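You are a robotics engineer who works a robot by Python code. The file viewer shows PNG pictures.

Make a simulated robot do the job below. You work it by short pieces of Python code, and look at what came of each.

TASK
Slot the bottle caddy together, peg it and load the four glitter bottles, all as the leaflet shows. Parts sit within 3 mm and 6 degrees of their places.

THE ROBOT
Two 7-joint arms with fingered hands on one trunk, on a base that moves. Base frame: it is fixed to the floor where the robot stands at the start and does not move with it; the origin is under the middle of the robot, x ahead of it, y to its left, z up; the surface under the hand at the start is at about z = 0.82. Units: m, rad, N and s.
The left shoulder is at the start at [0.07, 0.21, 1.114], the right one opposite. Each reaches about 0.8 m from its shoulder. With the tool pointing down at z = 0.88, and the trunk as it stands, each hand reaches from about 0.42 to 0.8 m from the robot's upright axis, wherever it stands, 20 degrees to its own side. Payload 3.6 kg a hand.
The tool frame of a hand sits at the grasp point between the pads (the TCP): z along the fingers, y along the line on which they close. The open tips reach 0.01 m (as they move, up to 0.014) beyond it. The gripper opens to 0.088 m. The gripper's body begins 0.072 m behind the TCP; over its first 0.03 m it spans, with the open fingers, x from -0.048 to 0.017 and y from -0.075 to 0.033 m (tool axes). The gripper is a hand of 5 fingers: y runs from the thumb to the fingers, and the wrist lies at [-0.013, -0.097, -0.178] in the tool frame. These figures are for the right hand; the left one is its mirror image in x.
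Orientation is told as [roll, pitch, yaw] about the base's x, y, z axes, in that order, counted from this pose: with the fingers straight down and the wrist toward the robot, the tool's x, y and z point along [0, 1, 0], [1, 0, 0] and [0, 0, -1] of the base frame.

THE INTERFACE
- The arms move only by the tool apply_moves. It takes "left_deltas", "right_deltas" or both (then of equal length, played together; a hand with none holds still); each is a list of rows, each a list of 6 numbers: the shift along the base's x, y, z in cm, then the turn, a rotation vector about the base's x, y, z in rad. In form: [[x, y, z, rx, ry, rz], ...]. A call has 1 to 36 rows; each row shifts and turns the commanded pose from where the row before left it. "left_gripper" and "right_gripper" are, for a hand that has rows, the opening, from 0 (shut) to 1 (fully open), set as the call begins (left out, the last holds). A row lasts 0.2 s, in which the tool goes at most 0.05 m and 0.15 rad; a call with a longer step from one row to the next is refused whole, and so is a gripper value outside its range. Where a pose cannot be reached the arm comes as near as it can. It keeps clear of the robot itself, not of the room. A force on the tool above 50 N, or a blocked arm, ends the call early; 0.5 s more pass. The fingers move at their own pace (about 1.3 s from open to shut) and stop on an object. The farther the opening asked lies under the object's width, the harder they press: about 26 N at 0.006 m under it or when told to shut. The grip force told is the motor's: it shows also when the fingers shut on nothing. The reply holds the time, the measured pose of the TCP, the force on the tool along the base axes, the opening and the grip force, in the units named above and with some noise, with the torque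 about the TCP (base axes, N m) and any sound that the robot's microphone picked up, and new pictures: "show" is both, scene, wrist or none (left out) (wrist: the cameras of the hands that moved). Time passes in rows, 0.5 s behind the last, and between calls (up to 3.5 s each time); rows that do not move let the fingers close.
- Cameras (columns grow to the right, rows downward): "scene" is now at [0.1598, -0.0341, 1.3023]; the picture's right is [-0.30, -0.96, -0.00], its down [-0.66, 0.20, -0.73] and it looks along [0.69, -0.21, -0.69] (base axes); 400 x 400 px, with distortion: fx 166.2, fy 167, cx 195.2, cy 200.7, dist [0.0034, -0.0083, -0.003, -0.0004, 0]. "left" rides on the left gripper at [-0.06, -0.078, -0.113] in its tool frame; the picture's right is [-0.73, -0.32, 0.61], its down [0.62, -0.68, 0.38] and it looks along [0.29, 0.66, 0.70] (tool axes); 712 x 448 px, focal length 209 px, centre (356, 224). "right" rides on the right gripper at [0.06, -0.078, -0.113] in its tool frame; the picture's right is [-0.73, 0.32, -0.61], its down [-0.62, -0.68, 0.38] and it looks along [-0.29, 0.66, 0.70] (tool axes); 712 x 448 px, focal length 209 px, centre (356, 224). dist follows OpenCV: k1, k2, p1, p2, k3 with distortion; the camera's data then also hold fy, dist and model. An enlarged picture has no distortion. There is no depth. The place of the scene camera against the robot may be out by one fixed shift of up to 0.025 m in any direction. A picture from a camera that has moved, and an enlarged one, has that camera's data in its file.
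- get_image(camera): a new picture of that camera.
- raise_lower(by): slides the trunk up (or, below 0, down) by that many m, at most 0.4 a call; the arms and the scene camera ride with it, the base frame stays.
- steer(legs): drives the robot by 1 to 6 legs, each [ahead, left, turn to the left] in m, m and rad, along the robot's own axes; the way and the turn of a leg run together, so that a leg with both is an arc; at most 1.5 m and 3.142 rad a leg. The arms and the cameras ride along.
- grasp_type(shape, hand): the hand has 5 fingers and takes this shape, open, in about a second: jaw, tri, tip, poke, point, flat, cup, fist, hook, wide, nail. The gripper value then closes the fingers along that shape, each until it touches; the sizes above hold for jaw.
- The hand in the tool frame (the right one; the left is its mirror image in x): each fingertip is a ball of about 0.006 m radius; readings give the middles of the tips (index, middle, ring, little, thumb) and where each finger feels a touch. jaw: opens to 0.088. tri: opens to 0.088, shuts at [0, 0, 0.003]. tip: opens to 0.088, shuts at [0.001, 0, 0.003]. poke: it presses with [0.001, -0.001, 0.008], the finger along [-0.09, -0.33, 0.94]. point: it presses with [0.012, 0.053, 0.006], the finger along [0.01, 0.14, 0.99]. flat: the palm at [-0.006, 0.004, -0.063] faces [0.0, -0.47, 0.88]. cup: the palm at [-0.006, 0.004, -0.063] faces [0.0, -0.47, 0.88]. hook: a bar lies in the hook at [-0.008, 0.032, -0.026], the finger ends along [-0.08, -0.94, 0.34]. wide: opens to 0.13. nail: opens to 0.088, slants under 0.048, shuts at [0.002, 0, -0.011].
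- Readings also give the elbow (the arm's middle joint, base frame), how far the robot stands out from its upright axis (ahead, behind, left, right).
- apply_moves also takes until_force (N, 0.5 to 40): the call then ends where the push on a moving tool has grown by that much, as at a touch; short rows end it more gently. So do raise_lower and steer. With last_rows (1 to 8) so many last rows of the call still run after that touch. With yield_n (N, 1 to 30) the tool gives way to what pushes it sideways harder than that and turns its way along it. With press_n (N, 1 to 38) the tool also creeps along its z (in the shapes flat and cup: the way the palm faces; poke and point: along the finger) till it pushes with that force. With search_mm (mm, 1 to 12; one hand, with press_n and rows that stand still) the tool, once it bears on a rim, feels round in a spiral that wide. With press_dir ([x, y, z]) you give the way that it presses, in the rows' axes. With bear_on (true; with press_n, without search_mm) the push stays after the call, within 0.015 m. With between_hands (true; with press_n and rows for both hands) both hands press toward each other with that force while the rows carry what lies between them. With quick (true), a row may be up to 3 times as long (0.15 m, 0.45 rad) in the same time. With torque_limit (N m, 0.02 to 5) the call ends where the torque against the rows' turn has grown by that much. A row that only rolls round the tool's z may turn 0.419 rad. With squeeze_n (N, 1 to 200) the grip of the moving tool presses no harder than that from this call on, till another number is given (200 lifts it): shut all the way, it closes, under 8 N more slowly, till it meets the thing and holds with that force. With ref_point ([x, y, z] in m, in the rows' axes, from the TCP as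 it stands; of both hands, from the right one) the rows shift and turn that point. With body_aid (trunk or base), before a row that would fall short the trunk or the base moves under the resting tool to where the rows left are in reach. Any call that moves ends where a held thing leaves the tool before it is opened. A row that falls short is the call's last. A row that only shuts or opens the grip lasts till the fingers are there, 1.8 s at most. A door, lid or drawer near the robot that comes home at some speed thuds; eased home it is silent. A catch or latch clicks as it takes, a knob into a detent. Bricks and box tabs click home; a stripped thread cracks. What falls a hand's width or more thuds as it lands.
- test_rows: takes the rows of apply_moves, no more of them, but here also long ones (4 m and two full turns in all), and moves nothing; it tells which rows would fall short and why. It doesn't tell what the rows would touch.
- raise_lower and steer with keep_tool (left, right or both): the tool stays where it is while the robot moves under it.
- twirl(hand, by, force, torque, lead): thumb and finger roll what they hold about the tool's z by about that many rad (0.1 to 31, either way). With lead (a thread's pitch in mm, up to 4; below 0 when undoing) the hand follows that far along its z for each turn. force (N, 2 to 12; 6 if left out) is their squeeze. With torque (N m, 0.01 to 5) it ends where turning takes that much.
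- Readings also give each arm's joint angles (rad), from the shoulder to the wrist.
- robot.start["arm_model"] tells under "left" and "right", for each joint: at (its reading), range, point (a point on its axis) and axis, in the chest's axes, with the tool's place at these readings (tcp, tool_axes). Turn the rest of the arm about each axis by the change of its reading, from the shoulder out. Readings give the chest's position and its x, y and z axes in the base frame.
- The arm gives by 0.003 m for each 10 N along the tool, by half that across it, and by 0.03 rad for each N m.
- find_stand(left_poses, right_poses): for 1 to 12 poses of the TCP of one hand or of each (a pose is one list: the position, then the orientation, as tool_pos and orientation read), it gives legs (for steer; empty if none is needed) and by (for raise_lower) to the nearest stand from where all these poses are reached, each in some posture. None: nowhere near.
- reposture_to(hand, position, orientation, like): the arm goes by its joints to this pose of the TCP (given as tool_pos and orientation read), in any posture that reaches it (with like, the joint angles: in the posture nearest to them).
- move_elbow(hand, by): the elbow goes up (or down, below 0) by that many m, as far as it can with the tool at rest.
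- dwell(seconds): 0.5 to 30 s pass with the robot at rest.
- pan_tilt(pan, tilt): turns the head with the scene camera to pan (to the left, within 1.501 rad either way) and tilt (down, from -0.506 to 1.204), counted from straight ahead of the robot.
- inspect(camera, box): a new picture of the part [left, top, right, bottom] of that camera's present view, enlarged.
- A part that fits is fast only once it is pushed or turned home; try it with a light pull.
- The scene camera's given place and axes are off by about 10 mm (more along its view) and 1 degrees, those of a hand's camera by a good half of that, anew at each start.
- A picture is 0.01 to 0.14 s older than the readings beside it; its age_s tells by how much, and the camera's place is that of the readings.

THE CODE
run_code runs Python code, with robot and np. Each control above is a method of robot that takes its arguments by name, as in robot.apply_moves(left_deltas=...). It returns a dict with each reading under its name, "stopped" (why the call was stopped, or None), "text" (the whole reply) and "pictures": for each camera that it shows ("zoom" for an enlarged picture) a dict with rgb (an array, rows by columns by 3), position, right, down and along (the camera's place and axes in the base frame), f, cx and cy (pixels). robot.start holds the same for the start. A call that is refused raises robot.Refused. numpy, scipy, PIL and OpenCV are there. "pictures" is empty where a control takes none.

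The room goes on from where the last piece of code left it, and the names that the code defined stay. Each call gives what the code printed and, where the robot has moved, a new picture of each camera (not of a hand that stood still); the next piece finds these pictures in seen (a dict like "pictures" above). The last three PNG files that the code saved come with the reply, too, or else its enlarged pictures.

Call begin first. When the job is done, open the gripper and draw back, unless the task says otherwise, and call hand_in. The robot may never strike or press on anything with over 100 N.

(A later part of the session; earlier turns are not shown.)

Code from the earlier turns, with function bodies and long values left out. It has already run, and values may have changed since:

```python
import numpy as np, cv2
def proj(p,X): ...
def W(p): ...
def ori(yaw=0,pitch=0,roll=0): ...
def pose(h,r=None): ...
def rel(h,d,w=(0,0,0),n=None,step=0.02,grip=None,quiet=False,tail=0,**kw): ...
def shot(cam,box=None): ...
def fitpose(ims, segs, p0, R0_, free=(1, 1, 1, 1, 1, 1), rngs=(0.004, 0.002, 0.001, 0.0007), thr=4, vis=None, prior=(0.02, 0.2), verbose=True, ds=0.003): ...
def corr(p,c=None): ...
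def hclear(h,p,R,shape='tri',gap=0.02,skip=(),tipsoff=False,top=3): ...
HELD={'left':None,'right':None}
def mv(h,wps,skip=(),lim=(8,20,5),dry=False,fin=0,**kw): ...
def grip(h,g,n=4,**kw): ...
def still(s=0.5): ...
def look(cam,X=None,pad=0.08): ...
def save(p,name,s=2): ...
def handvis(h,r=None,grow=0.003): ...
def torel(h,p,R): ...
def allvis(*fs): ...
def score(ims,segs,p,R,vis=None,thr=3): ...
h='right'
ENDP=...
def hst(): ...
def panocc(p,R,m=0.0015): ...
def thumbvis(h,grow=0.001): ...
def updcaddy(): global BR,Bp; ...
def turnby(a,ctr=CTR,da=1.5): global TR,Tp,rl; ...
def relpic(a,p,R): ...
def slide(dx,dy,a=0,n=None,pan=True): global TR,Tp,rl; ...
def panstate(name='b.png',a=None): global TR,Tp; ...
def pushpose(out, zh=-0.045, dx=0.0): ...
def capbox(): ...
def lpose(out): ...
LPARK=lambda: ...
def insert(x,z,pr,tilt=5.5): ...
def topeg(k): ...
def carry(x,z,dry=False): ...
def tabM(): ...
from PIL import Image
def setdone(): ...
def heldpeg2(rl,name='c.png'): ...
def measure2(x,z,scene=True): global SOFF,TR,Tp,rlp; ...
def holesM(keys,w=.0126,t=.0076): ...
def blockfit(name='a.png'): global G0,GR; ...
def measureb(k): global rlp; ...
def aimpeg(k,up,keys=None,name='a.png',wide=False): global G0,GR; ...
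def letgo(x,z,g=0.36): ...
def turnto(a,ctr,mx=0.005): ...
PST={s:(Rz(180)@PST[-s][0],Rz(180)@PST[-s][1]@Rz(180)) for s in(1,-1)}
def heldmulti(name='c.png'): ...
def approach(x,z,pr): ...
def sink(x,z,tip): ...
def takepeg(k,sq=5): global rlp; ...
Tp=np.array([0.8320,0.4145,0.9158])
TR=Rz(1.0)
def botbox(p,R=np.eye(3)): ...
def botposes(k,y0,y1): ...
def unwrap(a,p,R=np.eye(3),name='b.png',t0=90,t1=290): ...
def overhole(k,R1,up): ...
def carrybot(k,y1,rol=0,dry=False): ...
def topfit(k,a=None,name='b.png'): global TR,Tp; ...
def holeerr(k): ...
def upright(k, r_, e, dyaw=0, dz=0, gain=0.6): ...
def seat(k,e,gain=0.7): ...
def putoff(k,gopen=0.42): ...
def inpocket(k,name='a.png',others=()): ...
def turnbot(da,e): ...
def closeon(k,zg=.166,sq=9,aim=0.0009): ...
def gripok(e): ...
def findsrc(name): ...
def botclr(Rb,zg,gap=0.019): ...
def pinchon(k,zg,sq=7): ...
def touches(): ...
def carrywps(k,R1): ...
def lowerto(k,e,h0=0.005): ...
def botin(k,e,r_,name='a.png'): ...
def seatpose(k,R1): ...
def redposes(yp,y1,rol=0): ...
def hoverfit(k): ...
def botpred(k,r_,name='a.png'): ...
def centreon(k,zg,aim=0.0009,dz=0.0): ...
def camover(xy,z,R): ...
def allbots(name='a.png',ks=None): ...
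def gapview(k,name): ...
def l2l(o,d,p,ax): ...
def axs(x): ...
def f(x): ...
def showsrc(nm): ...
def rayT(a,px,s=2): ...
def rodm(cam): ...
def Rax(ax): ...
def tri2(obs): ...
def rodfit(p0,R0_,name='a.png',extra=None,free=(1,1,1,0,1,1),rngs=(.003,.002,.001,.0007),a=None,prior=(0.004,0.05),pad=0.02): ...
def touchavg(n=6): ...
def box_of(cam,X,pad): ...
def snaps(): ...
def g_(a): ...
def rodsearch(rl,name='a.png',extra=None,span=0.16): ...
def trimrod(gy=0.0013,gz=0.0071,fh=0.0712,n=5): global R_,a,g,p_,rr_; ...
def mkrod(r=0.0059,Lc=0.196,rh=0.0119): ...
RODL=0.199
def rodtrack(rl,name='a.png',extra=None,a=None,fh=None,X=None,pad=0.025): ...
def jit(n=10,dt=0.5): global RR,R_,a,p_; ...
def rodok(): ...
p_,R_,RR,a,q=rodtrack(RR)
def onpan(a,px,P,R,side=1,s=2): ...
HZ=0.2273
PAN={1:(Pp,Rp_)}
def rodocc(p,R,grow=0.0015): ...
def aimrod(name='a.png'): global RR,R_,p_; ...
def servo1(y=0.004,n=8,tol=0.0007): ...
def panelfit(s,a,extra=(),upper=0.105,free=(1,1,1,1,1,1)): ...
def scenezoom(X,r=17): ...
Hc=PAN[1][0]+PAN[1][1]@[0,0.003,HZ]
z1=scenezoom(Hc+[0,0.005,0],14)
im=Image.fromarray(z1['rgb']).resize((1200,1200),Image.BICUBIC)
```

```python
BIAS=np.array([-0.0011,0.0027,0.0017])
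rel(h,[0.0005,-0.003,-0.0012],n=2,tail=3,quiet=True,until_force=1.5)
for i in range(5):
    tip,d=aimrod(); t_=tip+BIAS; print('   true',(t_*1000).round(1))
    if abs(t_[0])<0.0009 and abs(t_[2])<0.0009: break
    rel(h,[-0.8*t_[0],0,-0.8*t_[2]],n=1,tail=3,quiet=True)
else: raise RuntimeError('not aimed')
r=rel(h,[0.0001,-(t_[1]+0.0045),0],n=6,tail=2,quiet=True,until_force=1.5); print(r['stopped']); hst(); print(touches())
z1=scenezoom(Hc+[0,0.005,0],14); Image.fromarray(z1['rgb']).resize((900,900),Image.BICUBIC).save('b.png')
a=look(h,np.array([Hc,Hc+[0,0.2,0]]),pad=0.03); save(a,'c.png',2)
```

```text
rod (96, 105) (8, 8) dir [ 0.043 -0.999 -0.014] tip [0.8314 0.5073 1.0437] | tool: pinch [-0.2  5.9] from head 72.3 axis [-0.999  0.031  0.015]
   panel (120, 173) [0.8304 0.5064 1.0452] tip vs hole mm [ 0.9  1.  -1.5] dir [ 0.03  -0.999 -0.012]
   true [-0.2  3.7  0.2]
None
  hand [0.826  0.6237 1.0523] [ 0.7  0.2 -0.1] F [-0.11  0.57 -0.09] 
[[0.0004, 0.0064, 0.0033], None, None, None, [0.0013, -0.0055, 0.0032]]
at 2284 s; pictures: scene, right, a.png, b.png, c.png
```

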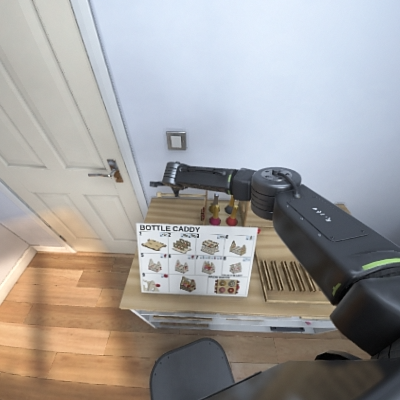

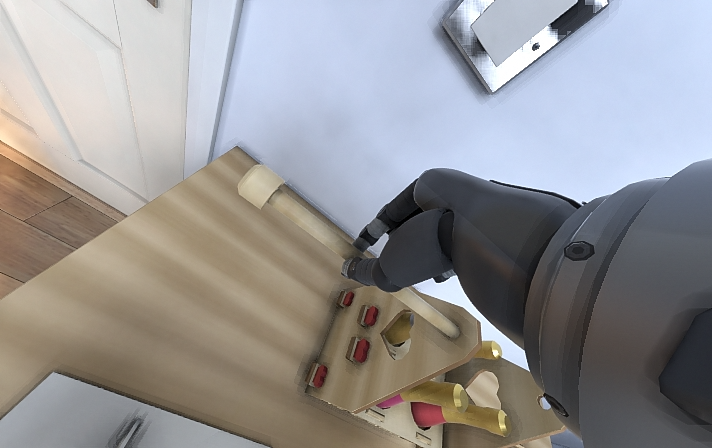

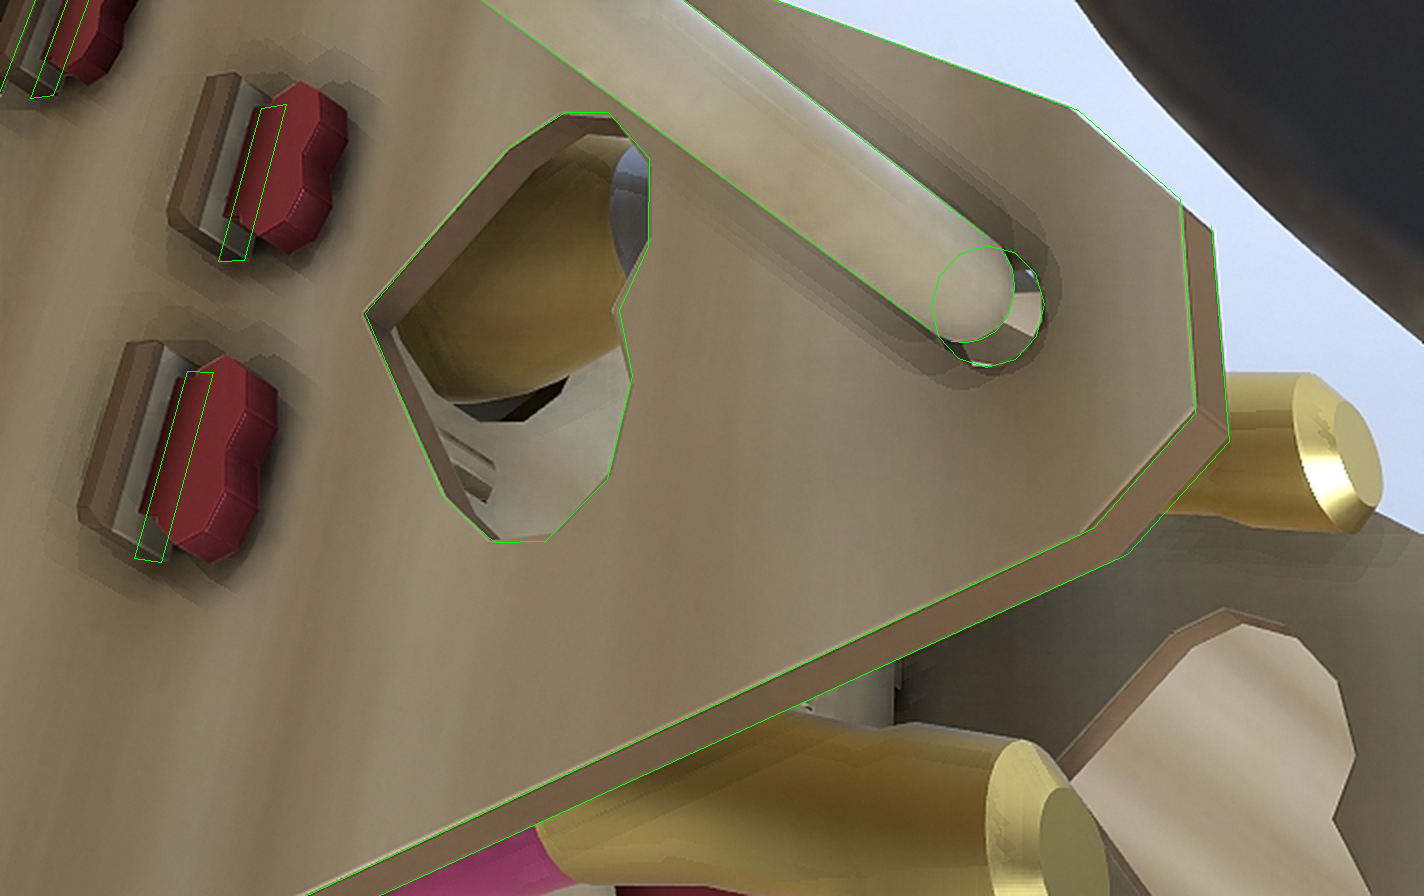

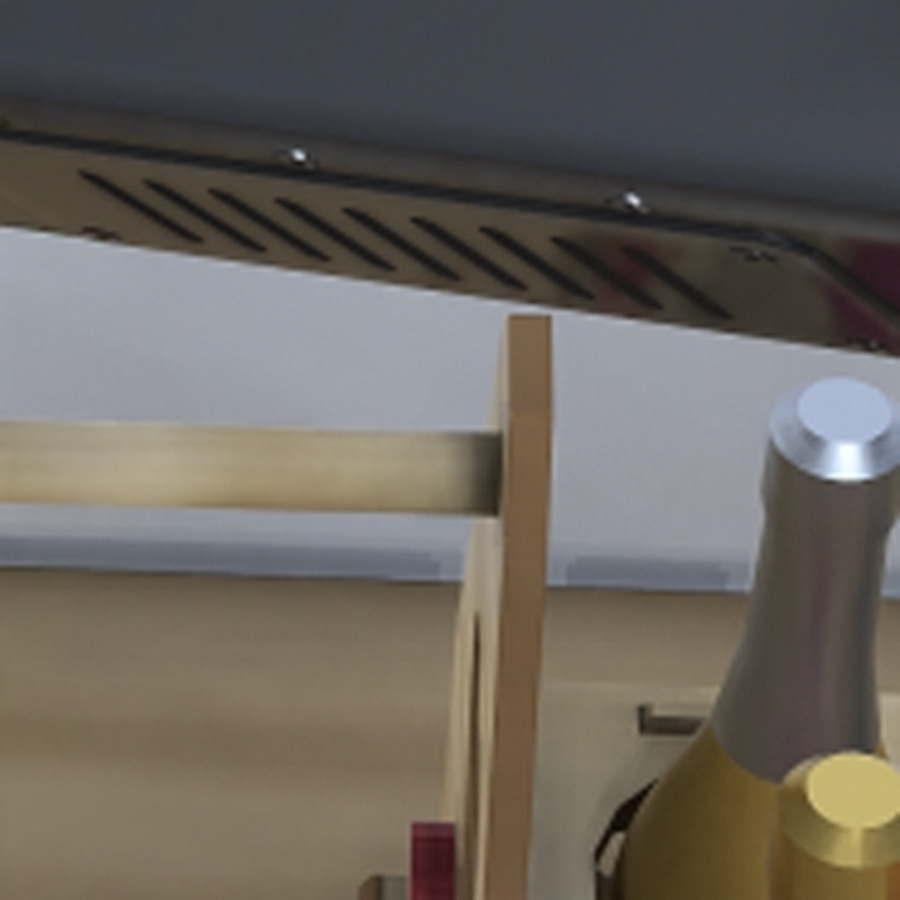

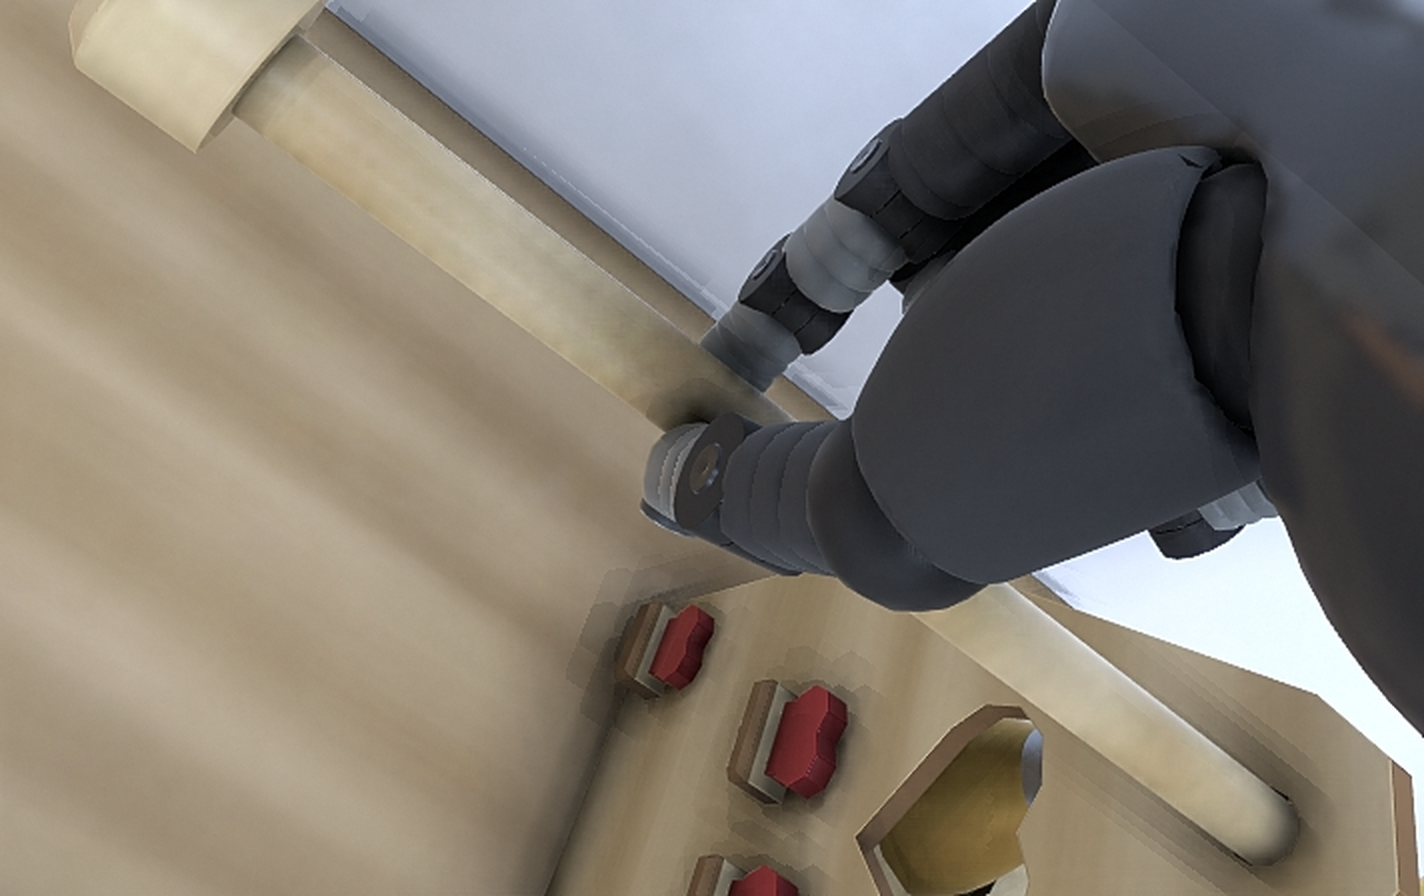

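```python
dirw=np.array([0.040,-1,-0.012]); HELD[h]=None
r=rel(h,dirw*0.045,n=15,tail=1,quiet=True,until_force=1.8); print(r['stopped']); hst(); print(touches()); assert not r['stopped']
r=rel(h,dirw*0.050,n=17,tail=2,quiet=True,until_force=1.8); print(r['stopped']); hst(); print(touches())
z1=scenezoom(Hc+[0,0.0,0],36); Image.fromarray(z1['rgb']).resize((1000,1000),Image.BICUBIC).save('b.png')
a=look(h,np.array([Hc+[0,-0.18,0],Hc+[0,0.12,0]]),pad=0.02); save(a,'c.png',2); print(hclear(h,*pose(h),'tip',0.012)[:2])
```

```text
None
  hand [0.8284 0.5801 1.0515] [0.8 0.2 0.1] F [-0.91  0.8  -1.2 ] 
[[0.0014, 0.0063, 0.0025], None, None, None, [0.0011, -0.0054, 0.0028]]
None
  hand [0.8294 0.5301 1.0512] [0.8 0.2 0.1] F [-0.03 -0.23 -0.09] 
[[0.0015, 0.0064, 0.0026], None, None, None, [0.0023, -0.0055, 0.0036]]
[(12, 'EL', 32), (68, 'pink', 39)]
at 2292 s; pictures: scene, right, b.png, c.png
```

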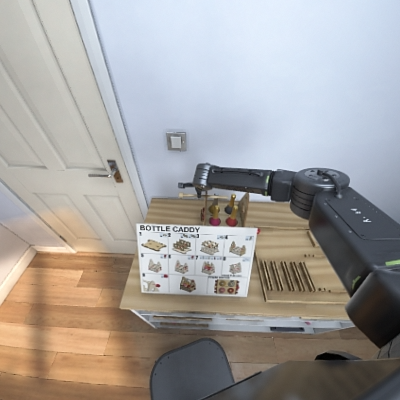

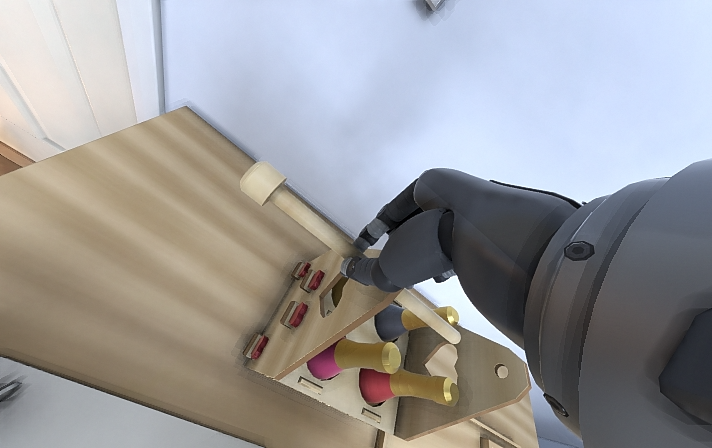

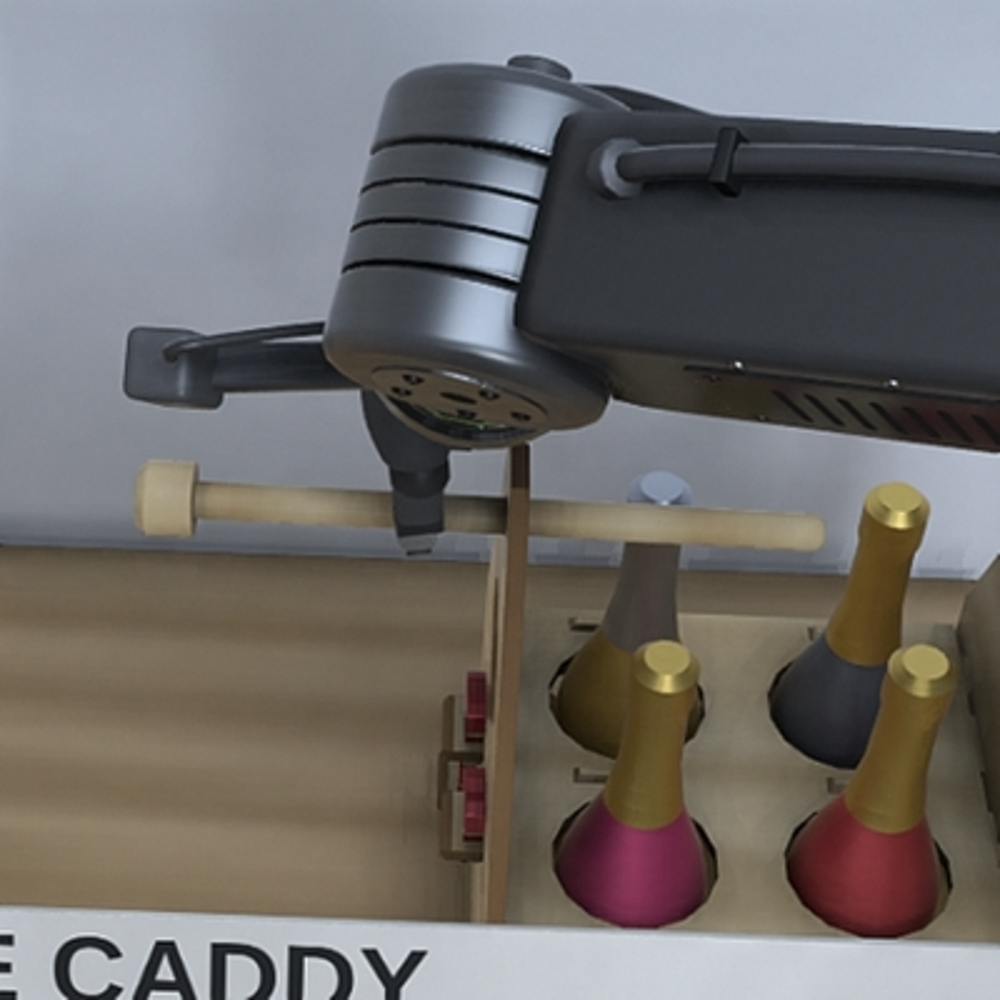

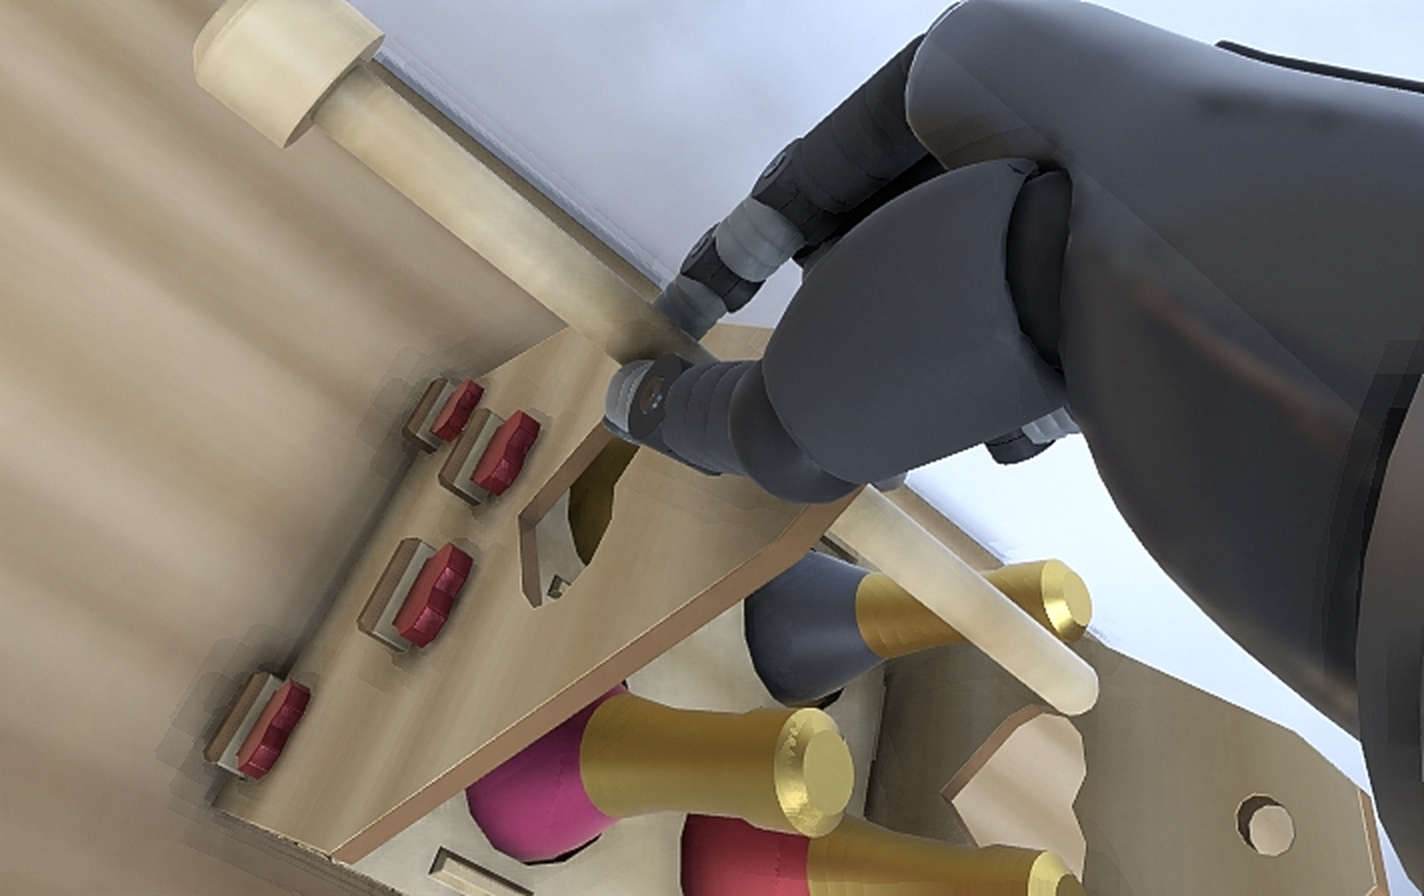

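```python
r=rel(h,dirw*0.006,n=4,tail=1,quiet=True,until_force=1.8); print(r['stopped'],touches())
r=rel(h,[0,0,-0.003],n=4,tail=2,quiet=True,until_force=1.5); print(r['stopped']); hst(); print(touches())
grip(h,0.25,n=4,quiet=True); still(1); print(touches())
z1=scenezoom(Hc+[0,0.0,0],36); Image.fromarray(z1['rgb']).resize((1000,1000),Image.BICUBIC).save('b.png')
a=look(h,np.array([Hc+[0,-0.18,0],Hc+[0,0.12,0]]),pad=0.02); save(a,'c.png',2)
```

```text
None [[0.0005, 0.0056, 0.0031], None, None, None, [0.0016, -0.0061, 0.0026]]
None
  hand [0.8304 0.5248 1.0476] [ 0.8  0.2 -0.1] F [-0.04  0.23 -0.36] 
[[0.0021, 0.0052, 0.0029], None, None, None, [0.0012, -0.007, 0.0031]]
[None, None, None, None, None]
at 2297 s; pictures: scene, right, b.png, c.png
```

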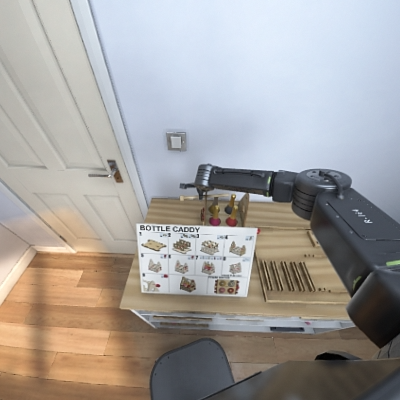

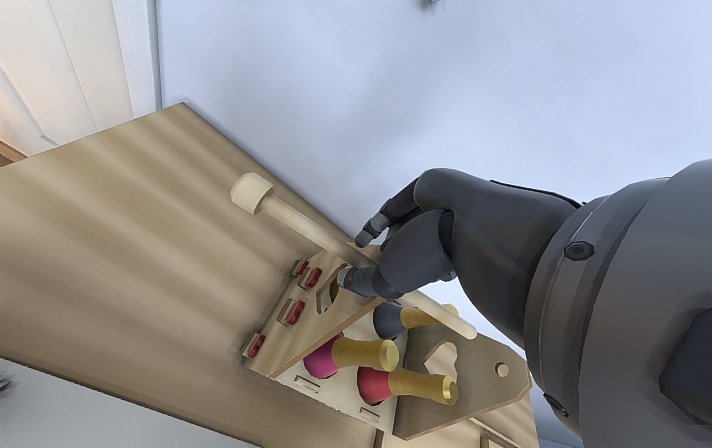

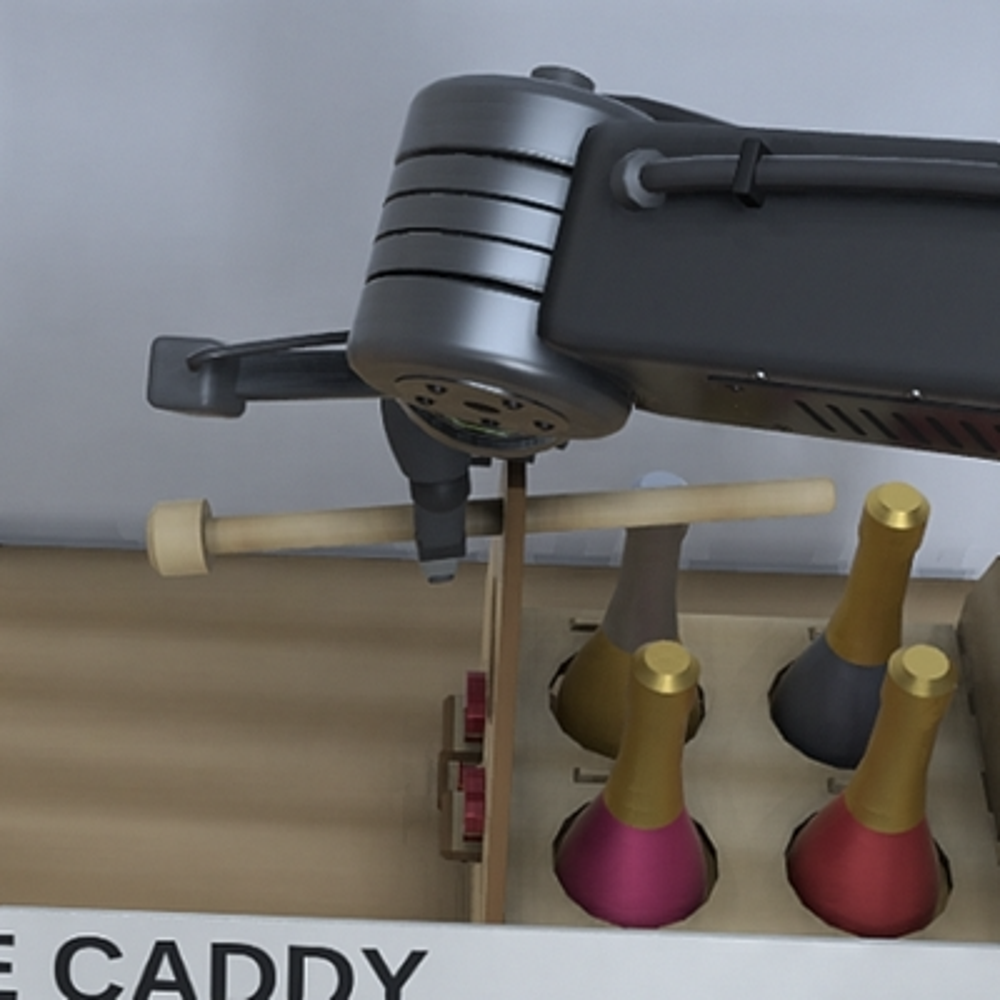

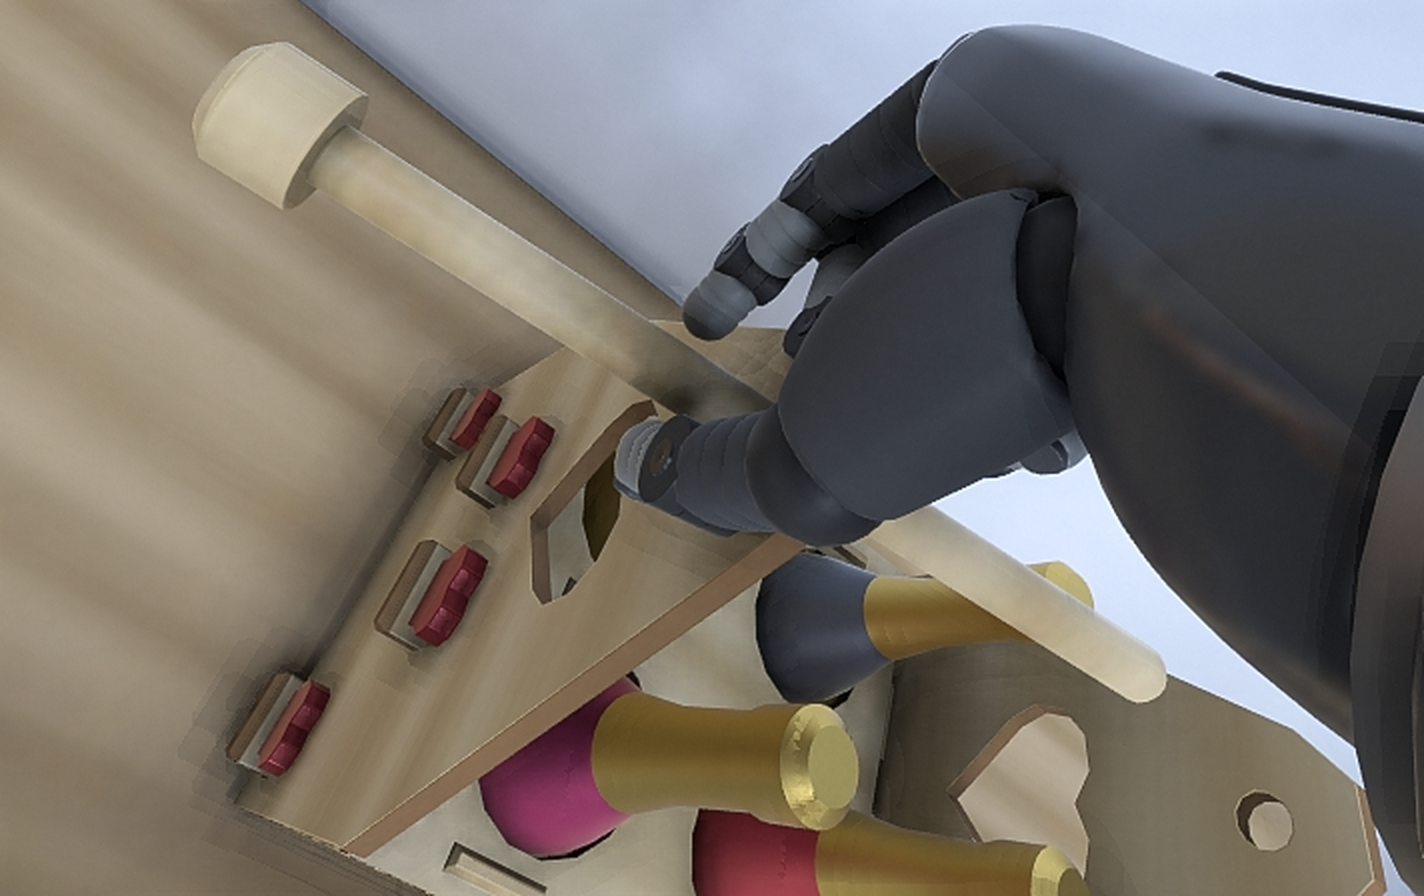

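```python
PAN[-1]=(Tp+TR@PST[-1][0],TR@PST[-1][1]); updcaddy()
RRt=(np.array([0.072,0.0005,0.0065+0.0119]),Rax([-1,0.01,-0.165])); FH=0.072
p_,R_,RR,a,q=rodtrack(RRt,'b.png',extra=[panocc(*PAN[1])])
ax=R_[:,2]; tG=(0.4795-p_[1])/ax[1]; G=p_+ax*tG; print(tG,G)
Ri=ori(1.0,0,0); p0=pose(h)[0]
mv(h,[(p0+[0,0.003,0.045],Ri),(np.array([G[0],G[1],1.095]),Ri),(G+[0,0,0.0065+0.02],Ri)],step=0.012,lim=(3,20,0))
FH=tG; p_,R_,RR,a,q=rodtrack(torel(h,p_,R_),extra=[panocc(*PAN[1])])
```

```text
rod (90, 100) (0, 0) dir [ 0.025 -0.99   0.137] tip [0.8325 0.4023 1.0602] | tool: pinch [-1.5  5. ] from head 75.2 axis [-0.991  0.012 -0.137]
0.1210458302394416 [0.8306 0.4795 1.0495]
check {'hand': (11, 'EL', 23), 'arm': (126, 'EL'), 'held': (999,), 'margin': 0.27, 'err': 0.0001, 'q': array([ 1.32,  0.77, -1.63,  1.48,  0.76, -1.08,  1.32])} 
t=2300.0 stop=None baseT=(0.155,0.495,20.5) chest_z=1.3867
 right: p=[0.8304 0.4783 1.0775] ypr=[ 0.8 -0.1  0.1] F=[-0.9 -0.1  0. ] M=[ 0.03 -0.01 -0.02] gap=0.0194 gf=0.0 el=[0.579 0.225 1.332] q=[ 1.34  0.77 -1.64  1.49  0.77 -1.09  1.33]
  | stops so far: 1
  arm clear (148, 'leaf')
  rod (97, 107) (6, 8) dir [ 0.04  -0.993  0.108] tip [0.8344 0.4004 1.0542] | tool: pinch [ 0.9 30.5] from head 120.2 axis [-0.994  0.028 -0.106]
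at 2300 s; pictures: scene, right, b.png, a.png
```

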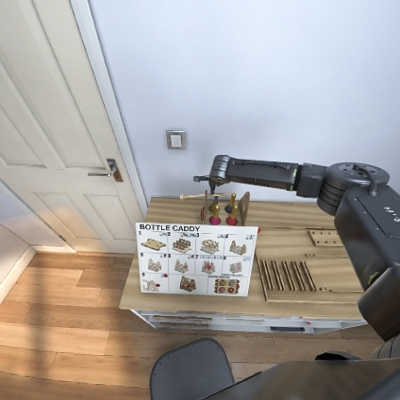

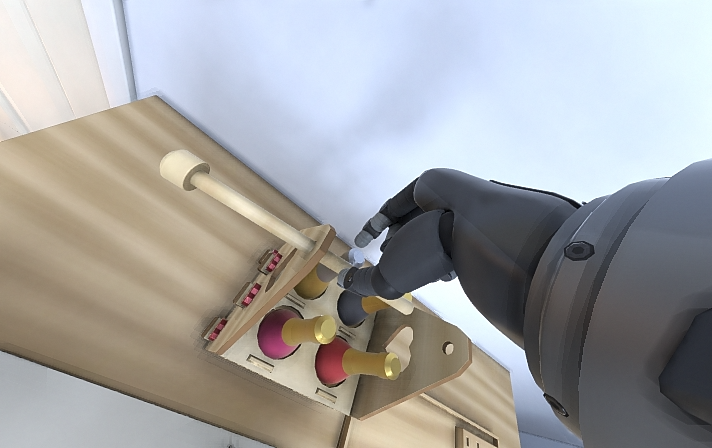

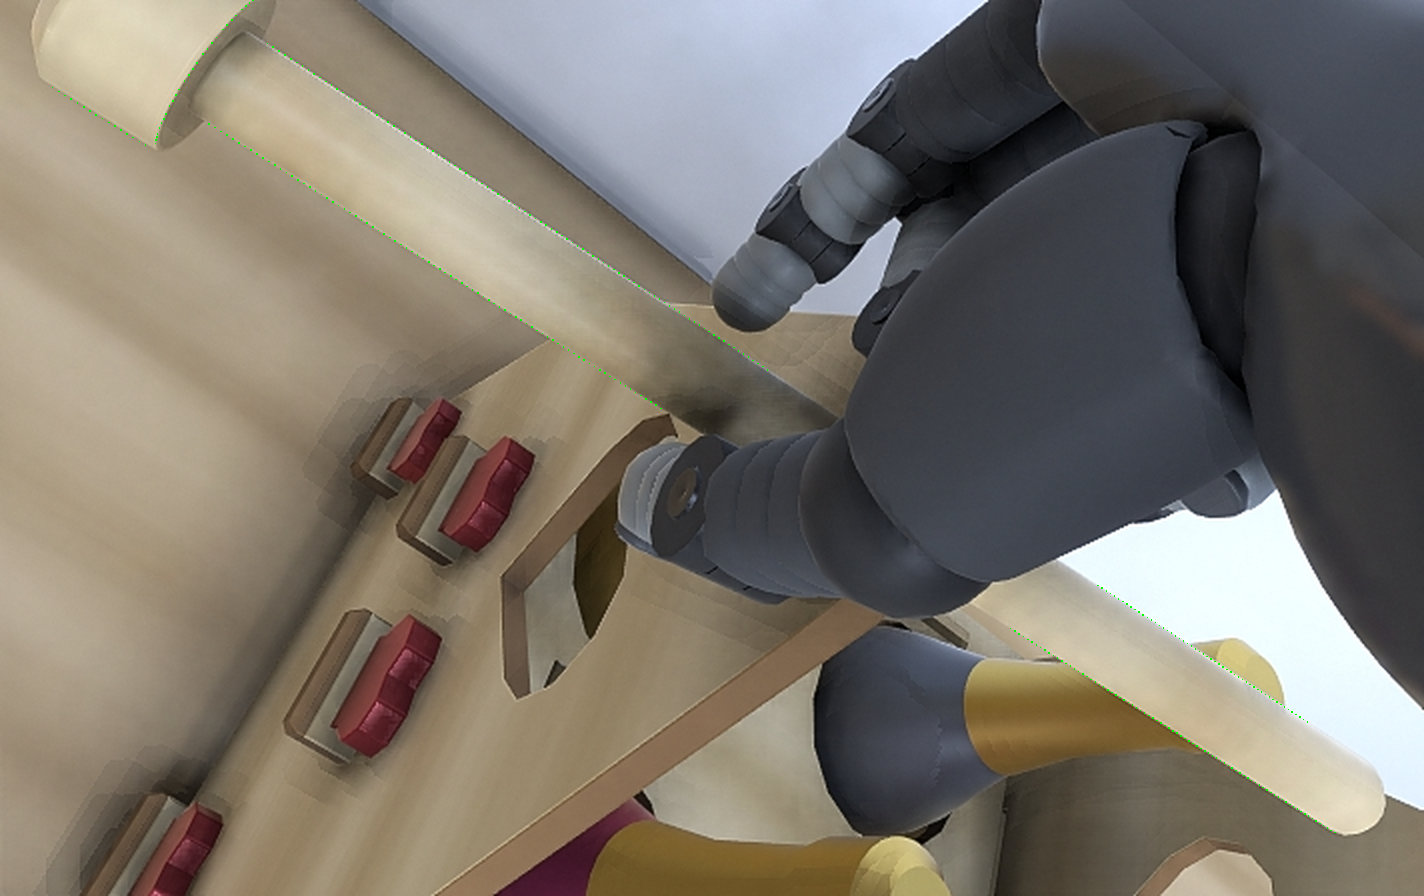

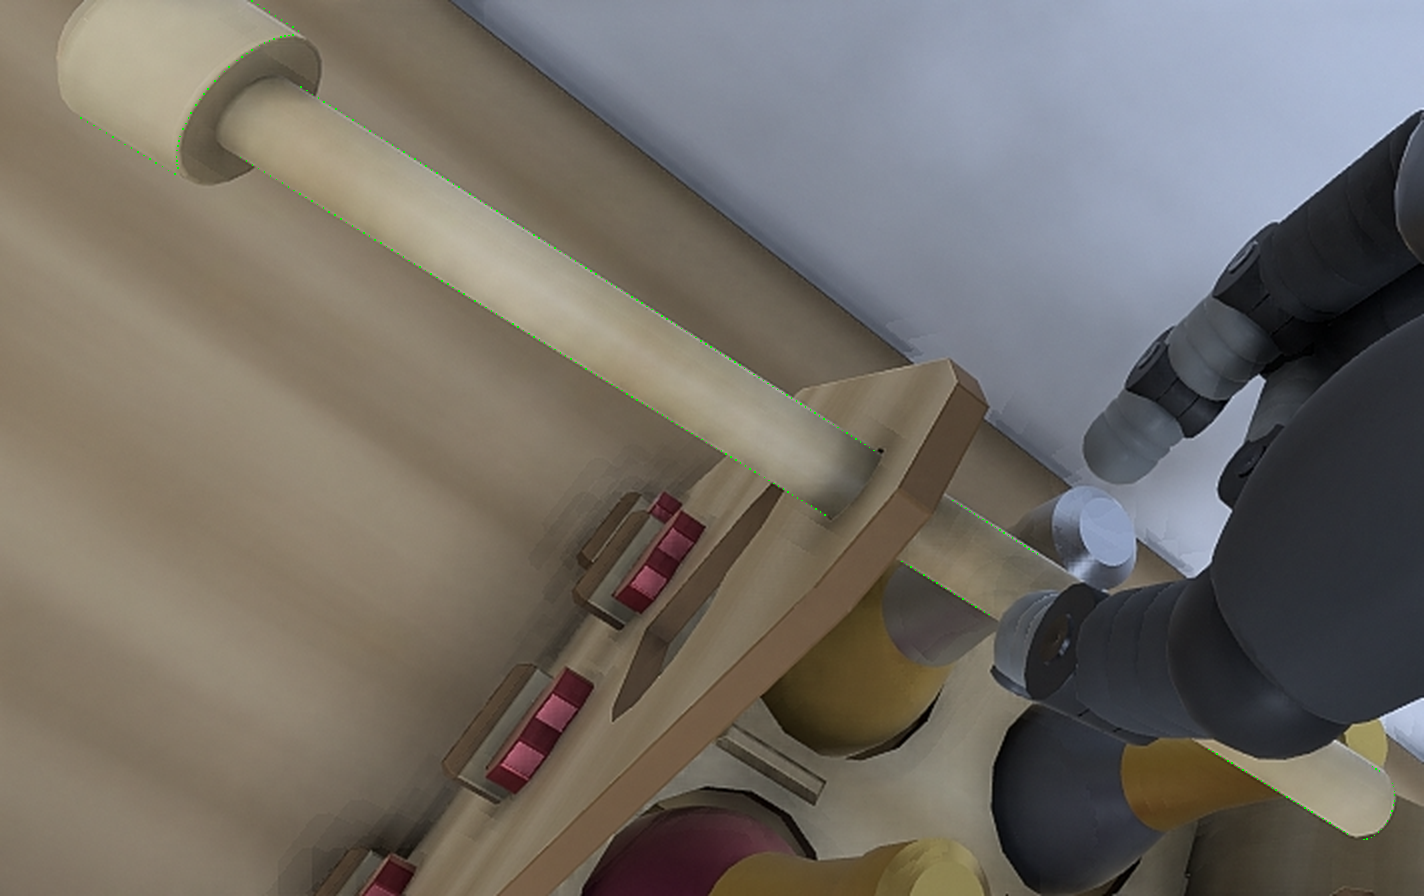

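```python
for n in ['rodtrack','aimrod','rel','grip','touchavg','wiggle','panelfit','scenezoom','look','smooth','mkrod','fitpose']:
    try:
        showsrc(n)
    except Exception as e:
        print(n,'ERR',e)
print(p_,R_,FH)
print(pose(h))
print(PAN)
```

```text
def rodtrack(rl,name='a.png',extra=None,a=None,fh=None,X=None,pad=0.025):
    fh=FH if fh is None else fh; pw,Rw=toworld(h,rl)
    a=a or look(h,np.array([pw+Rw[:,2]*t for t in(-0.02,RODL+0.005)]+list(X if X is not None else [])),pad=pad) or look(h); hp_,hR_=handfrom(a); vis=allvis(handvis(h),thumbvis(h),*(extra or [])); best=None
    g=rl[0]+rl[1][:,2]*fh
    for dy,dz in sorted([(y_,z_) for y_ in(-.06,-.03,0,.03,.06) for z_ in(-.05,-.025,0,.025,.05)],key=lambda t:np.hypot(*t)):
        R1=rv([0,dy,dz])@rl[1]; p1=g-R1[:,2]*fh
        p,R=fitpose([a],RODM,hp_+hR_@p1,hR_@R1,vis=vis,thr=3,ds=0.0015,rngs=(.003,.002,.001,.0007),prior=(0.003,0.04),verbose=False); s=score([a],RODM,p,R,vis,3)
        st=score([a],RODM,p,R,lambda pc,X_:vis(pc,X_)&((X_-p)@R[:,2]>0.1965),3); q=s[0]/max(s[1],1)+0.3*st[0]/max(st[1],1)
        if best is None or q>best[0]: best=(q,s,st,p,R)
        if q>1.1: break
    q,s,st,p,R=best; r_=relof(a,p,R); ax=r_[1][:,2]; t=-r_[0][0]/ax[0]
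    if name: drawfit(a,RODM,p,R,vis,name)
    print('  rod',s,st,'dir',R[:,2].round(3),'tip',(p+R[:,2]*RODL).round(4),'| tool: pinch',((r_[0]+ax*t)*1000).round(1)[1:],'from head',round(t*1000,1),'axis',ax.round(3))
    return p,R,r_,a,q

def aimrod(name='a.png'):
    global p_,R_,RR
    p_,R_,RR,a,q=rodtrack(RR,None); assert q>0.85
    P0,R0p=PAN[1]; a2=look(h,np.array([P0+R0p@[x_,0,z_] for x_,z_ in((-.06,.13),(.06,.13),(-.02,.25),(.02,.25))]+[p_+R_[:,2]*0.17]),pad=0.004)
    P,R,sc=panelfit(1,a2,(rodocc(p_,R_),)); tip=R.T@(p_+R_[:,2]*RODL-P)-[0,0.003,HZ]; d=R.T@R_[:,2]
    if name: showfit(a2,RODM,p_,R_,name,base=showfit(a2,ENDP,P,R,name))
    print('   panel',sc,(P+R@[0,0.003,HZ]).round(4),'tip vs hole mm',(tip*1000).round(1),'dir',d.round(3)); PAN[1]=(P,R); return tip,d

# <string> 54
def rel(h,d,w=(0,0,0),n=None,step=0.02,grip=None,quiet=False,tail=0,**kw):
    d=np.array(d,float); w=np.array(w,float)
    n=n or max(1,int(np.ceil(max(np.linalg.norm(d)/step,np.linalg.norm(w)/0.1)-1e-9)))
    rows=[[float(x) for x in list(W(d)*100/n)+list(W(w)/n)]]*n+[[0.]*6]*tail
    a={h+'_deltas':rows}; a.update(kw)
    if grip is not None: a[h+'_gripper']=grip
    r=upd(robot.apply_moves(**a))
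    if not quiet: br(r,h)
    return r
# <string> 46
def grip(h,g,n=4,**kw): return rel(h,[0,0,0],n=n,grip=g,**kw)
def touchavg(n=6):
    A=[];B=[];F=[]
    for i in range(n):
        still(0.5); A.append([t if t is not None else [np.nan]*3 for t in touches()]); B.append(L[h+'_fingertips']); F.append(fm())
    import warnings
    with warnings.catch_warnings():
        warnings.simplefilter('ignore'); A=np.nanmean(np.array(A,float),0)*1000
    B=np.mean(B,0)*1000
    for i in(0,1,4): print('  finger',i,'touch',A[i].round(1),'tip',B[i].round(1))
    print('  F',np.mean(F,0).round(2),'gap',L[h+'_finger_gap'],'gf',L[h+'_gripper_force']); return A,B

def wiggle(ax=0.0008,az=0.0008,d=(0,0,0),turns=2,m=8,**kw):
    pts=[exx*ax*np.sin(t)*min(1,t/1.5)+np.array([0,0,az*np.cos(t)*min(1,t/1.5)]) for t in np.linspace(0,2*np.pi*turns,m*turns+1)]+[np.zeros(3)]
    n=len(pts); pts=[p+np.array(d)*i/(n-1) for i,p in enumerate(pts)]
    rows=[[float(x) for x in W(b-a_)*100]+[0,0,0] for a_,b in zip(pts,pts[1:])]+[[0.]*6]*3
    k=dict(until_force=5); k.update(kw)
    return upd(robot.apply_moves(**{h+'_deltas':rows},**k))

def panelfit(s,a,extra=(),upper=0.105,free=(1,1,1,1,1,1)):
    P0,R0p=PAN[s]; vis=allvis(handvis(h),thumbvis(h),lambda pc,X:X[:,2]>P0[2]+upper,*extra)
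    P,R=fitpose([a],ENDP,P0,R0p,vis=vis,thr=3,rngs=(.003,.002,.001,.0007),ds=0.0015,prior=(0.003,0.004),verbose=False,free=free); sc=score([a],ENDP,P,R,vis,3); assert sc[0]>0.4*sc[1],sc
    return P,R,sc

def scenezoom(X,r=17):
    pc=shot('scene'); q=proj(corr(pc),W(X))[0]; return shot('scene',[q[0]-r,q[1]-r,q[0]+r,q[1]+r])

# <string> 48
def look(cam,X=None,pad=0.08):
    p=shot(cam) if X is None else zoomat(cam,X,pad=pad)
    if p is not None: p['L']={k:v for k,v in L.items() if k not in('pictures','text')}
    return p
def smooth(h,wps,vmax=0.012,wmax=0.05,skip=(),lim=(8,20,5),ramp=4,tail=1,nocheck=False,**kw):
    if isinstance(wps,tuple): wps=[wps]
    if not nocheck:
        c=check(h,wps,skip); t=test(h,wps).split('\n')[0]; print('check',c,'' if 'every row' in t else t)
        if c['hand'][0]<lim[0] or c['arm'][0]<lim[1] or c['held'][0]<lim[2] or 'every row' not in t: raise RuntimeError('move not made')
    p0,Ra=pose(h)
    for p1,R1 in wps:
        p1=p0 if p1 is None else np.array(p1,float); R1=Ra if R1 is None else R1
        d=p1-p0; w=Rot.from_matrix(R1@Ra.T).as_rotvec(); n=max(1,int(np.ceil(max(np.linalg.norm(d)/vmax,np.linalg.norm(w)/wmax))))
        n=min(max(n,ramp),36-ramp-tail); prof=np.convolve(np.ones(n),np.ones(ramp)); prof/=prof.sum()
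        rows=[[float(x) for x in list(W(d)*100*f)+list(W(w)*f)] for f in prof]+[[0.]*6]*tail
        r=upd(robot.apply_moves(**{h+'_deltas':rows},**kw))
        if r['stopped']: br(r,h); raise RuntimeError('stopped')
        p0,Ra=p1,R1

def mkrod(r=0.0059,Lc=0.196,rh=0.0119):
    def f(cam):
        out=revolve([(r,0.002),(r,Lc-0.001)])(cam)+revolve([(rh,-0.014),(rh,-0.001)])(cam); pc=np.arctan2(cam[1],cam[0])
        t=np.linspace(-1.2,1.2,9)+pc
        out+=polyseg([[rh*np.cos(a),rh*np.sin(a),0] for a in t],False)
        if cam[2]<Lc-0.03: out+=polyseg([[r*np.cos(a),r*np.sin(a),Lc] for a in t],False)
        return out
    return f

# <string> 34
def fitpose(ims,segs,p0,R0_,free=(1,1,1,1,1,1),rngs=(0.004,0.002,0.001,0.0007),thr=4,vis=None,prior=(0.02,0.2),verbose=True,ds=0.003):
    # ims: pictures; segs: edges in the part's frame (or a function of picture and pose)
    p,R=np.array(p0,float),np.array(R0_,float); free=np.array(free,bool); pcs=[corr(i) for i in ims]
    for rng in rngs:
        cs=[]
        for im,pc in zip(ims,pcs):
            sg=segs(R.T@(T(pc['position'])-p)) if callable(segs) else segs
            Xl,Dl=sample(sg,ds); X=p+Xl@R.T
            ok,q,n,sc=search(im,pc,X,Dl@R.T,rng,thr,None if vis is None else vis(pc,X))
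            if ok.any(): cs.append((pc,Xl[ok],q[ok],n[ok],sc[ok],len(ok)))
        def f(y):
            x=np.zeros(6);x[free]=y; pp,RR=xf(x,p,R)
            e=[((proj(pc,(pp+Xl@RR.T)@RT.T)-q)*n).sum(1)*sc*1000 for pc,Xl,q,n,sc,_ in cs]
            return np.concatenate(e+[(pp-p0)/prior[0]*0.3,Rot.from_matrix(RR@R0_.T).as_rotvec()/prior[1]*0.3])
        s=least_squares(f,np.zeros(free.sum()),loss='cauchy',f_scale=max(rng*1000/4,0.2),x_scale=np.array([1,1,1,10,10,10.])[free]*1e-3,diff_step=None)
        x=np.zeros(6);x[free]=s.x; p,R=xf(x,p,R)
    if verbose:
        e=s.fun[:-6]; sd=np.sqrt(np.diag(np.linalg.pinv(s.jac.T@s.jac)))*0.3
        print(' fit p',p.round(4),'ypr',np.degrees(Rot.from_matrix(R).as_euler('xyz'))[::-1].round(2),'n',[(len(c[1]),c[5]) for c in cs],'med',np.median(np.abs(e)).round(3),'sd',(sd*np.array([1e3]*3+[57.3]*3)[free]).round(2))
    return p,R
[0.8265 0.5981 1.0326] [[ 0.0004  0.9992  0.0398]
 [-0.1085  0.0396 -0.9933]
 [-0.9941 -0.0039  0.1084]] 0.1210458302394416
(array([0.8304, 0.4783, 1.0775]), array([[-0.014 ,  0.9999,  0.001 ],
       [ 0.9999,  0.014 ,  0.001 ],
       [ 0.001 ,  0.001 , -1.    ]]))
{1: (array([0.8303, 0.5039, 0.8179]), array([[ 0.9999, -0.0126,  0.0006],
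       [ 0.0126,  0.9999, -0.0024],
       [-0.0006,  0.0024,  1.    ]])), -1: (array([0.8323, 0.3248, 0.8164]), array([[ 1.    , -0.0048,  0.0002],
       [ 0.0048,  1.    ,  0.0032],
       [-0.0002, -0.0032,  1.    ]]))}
at 2300 s; pictures: none, as the robot has not moved
```

```python
p_,R_,RR,a,q=rodtrack(RR,'a.png',extra=[panocc(*PAN[1])])
save(shot(h),'b.png')
save(scenezoom(np.array([0.83,0.45,1.04]),r=45),'c.png')
print(touches())
```

```text
rod (95, 107) (6, 8) dir [ 0.04  -0.993  0.107] tip [0.8344 0.4003 1.0541] | tool: pinch [ 0.9 30.5] from head 120.1 axis [-0.994  0.029 -0.105]
[None, None, None, None, None]
at 2300 s; pictures: a.png, b.png, c.png
```

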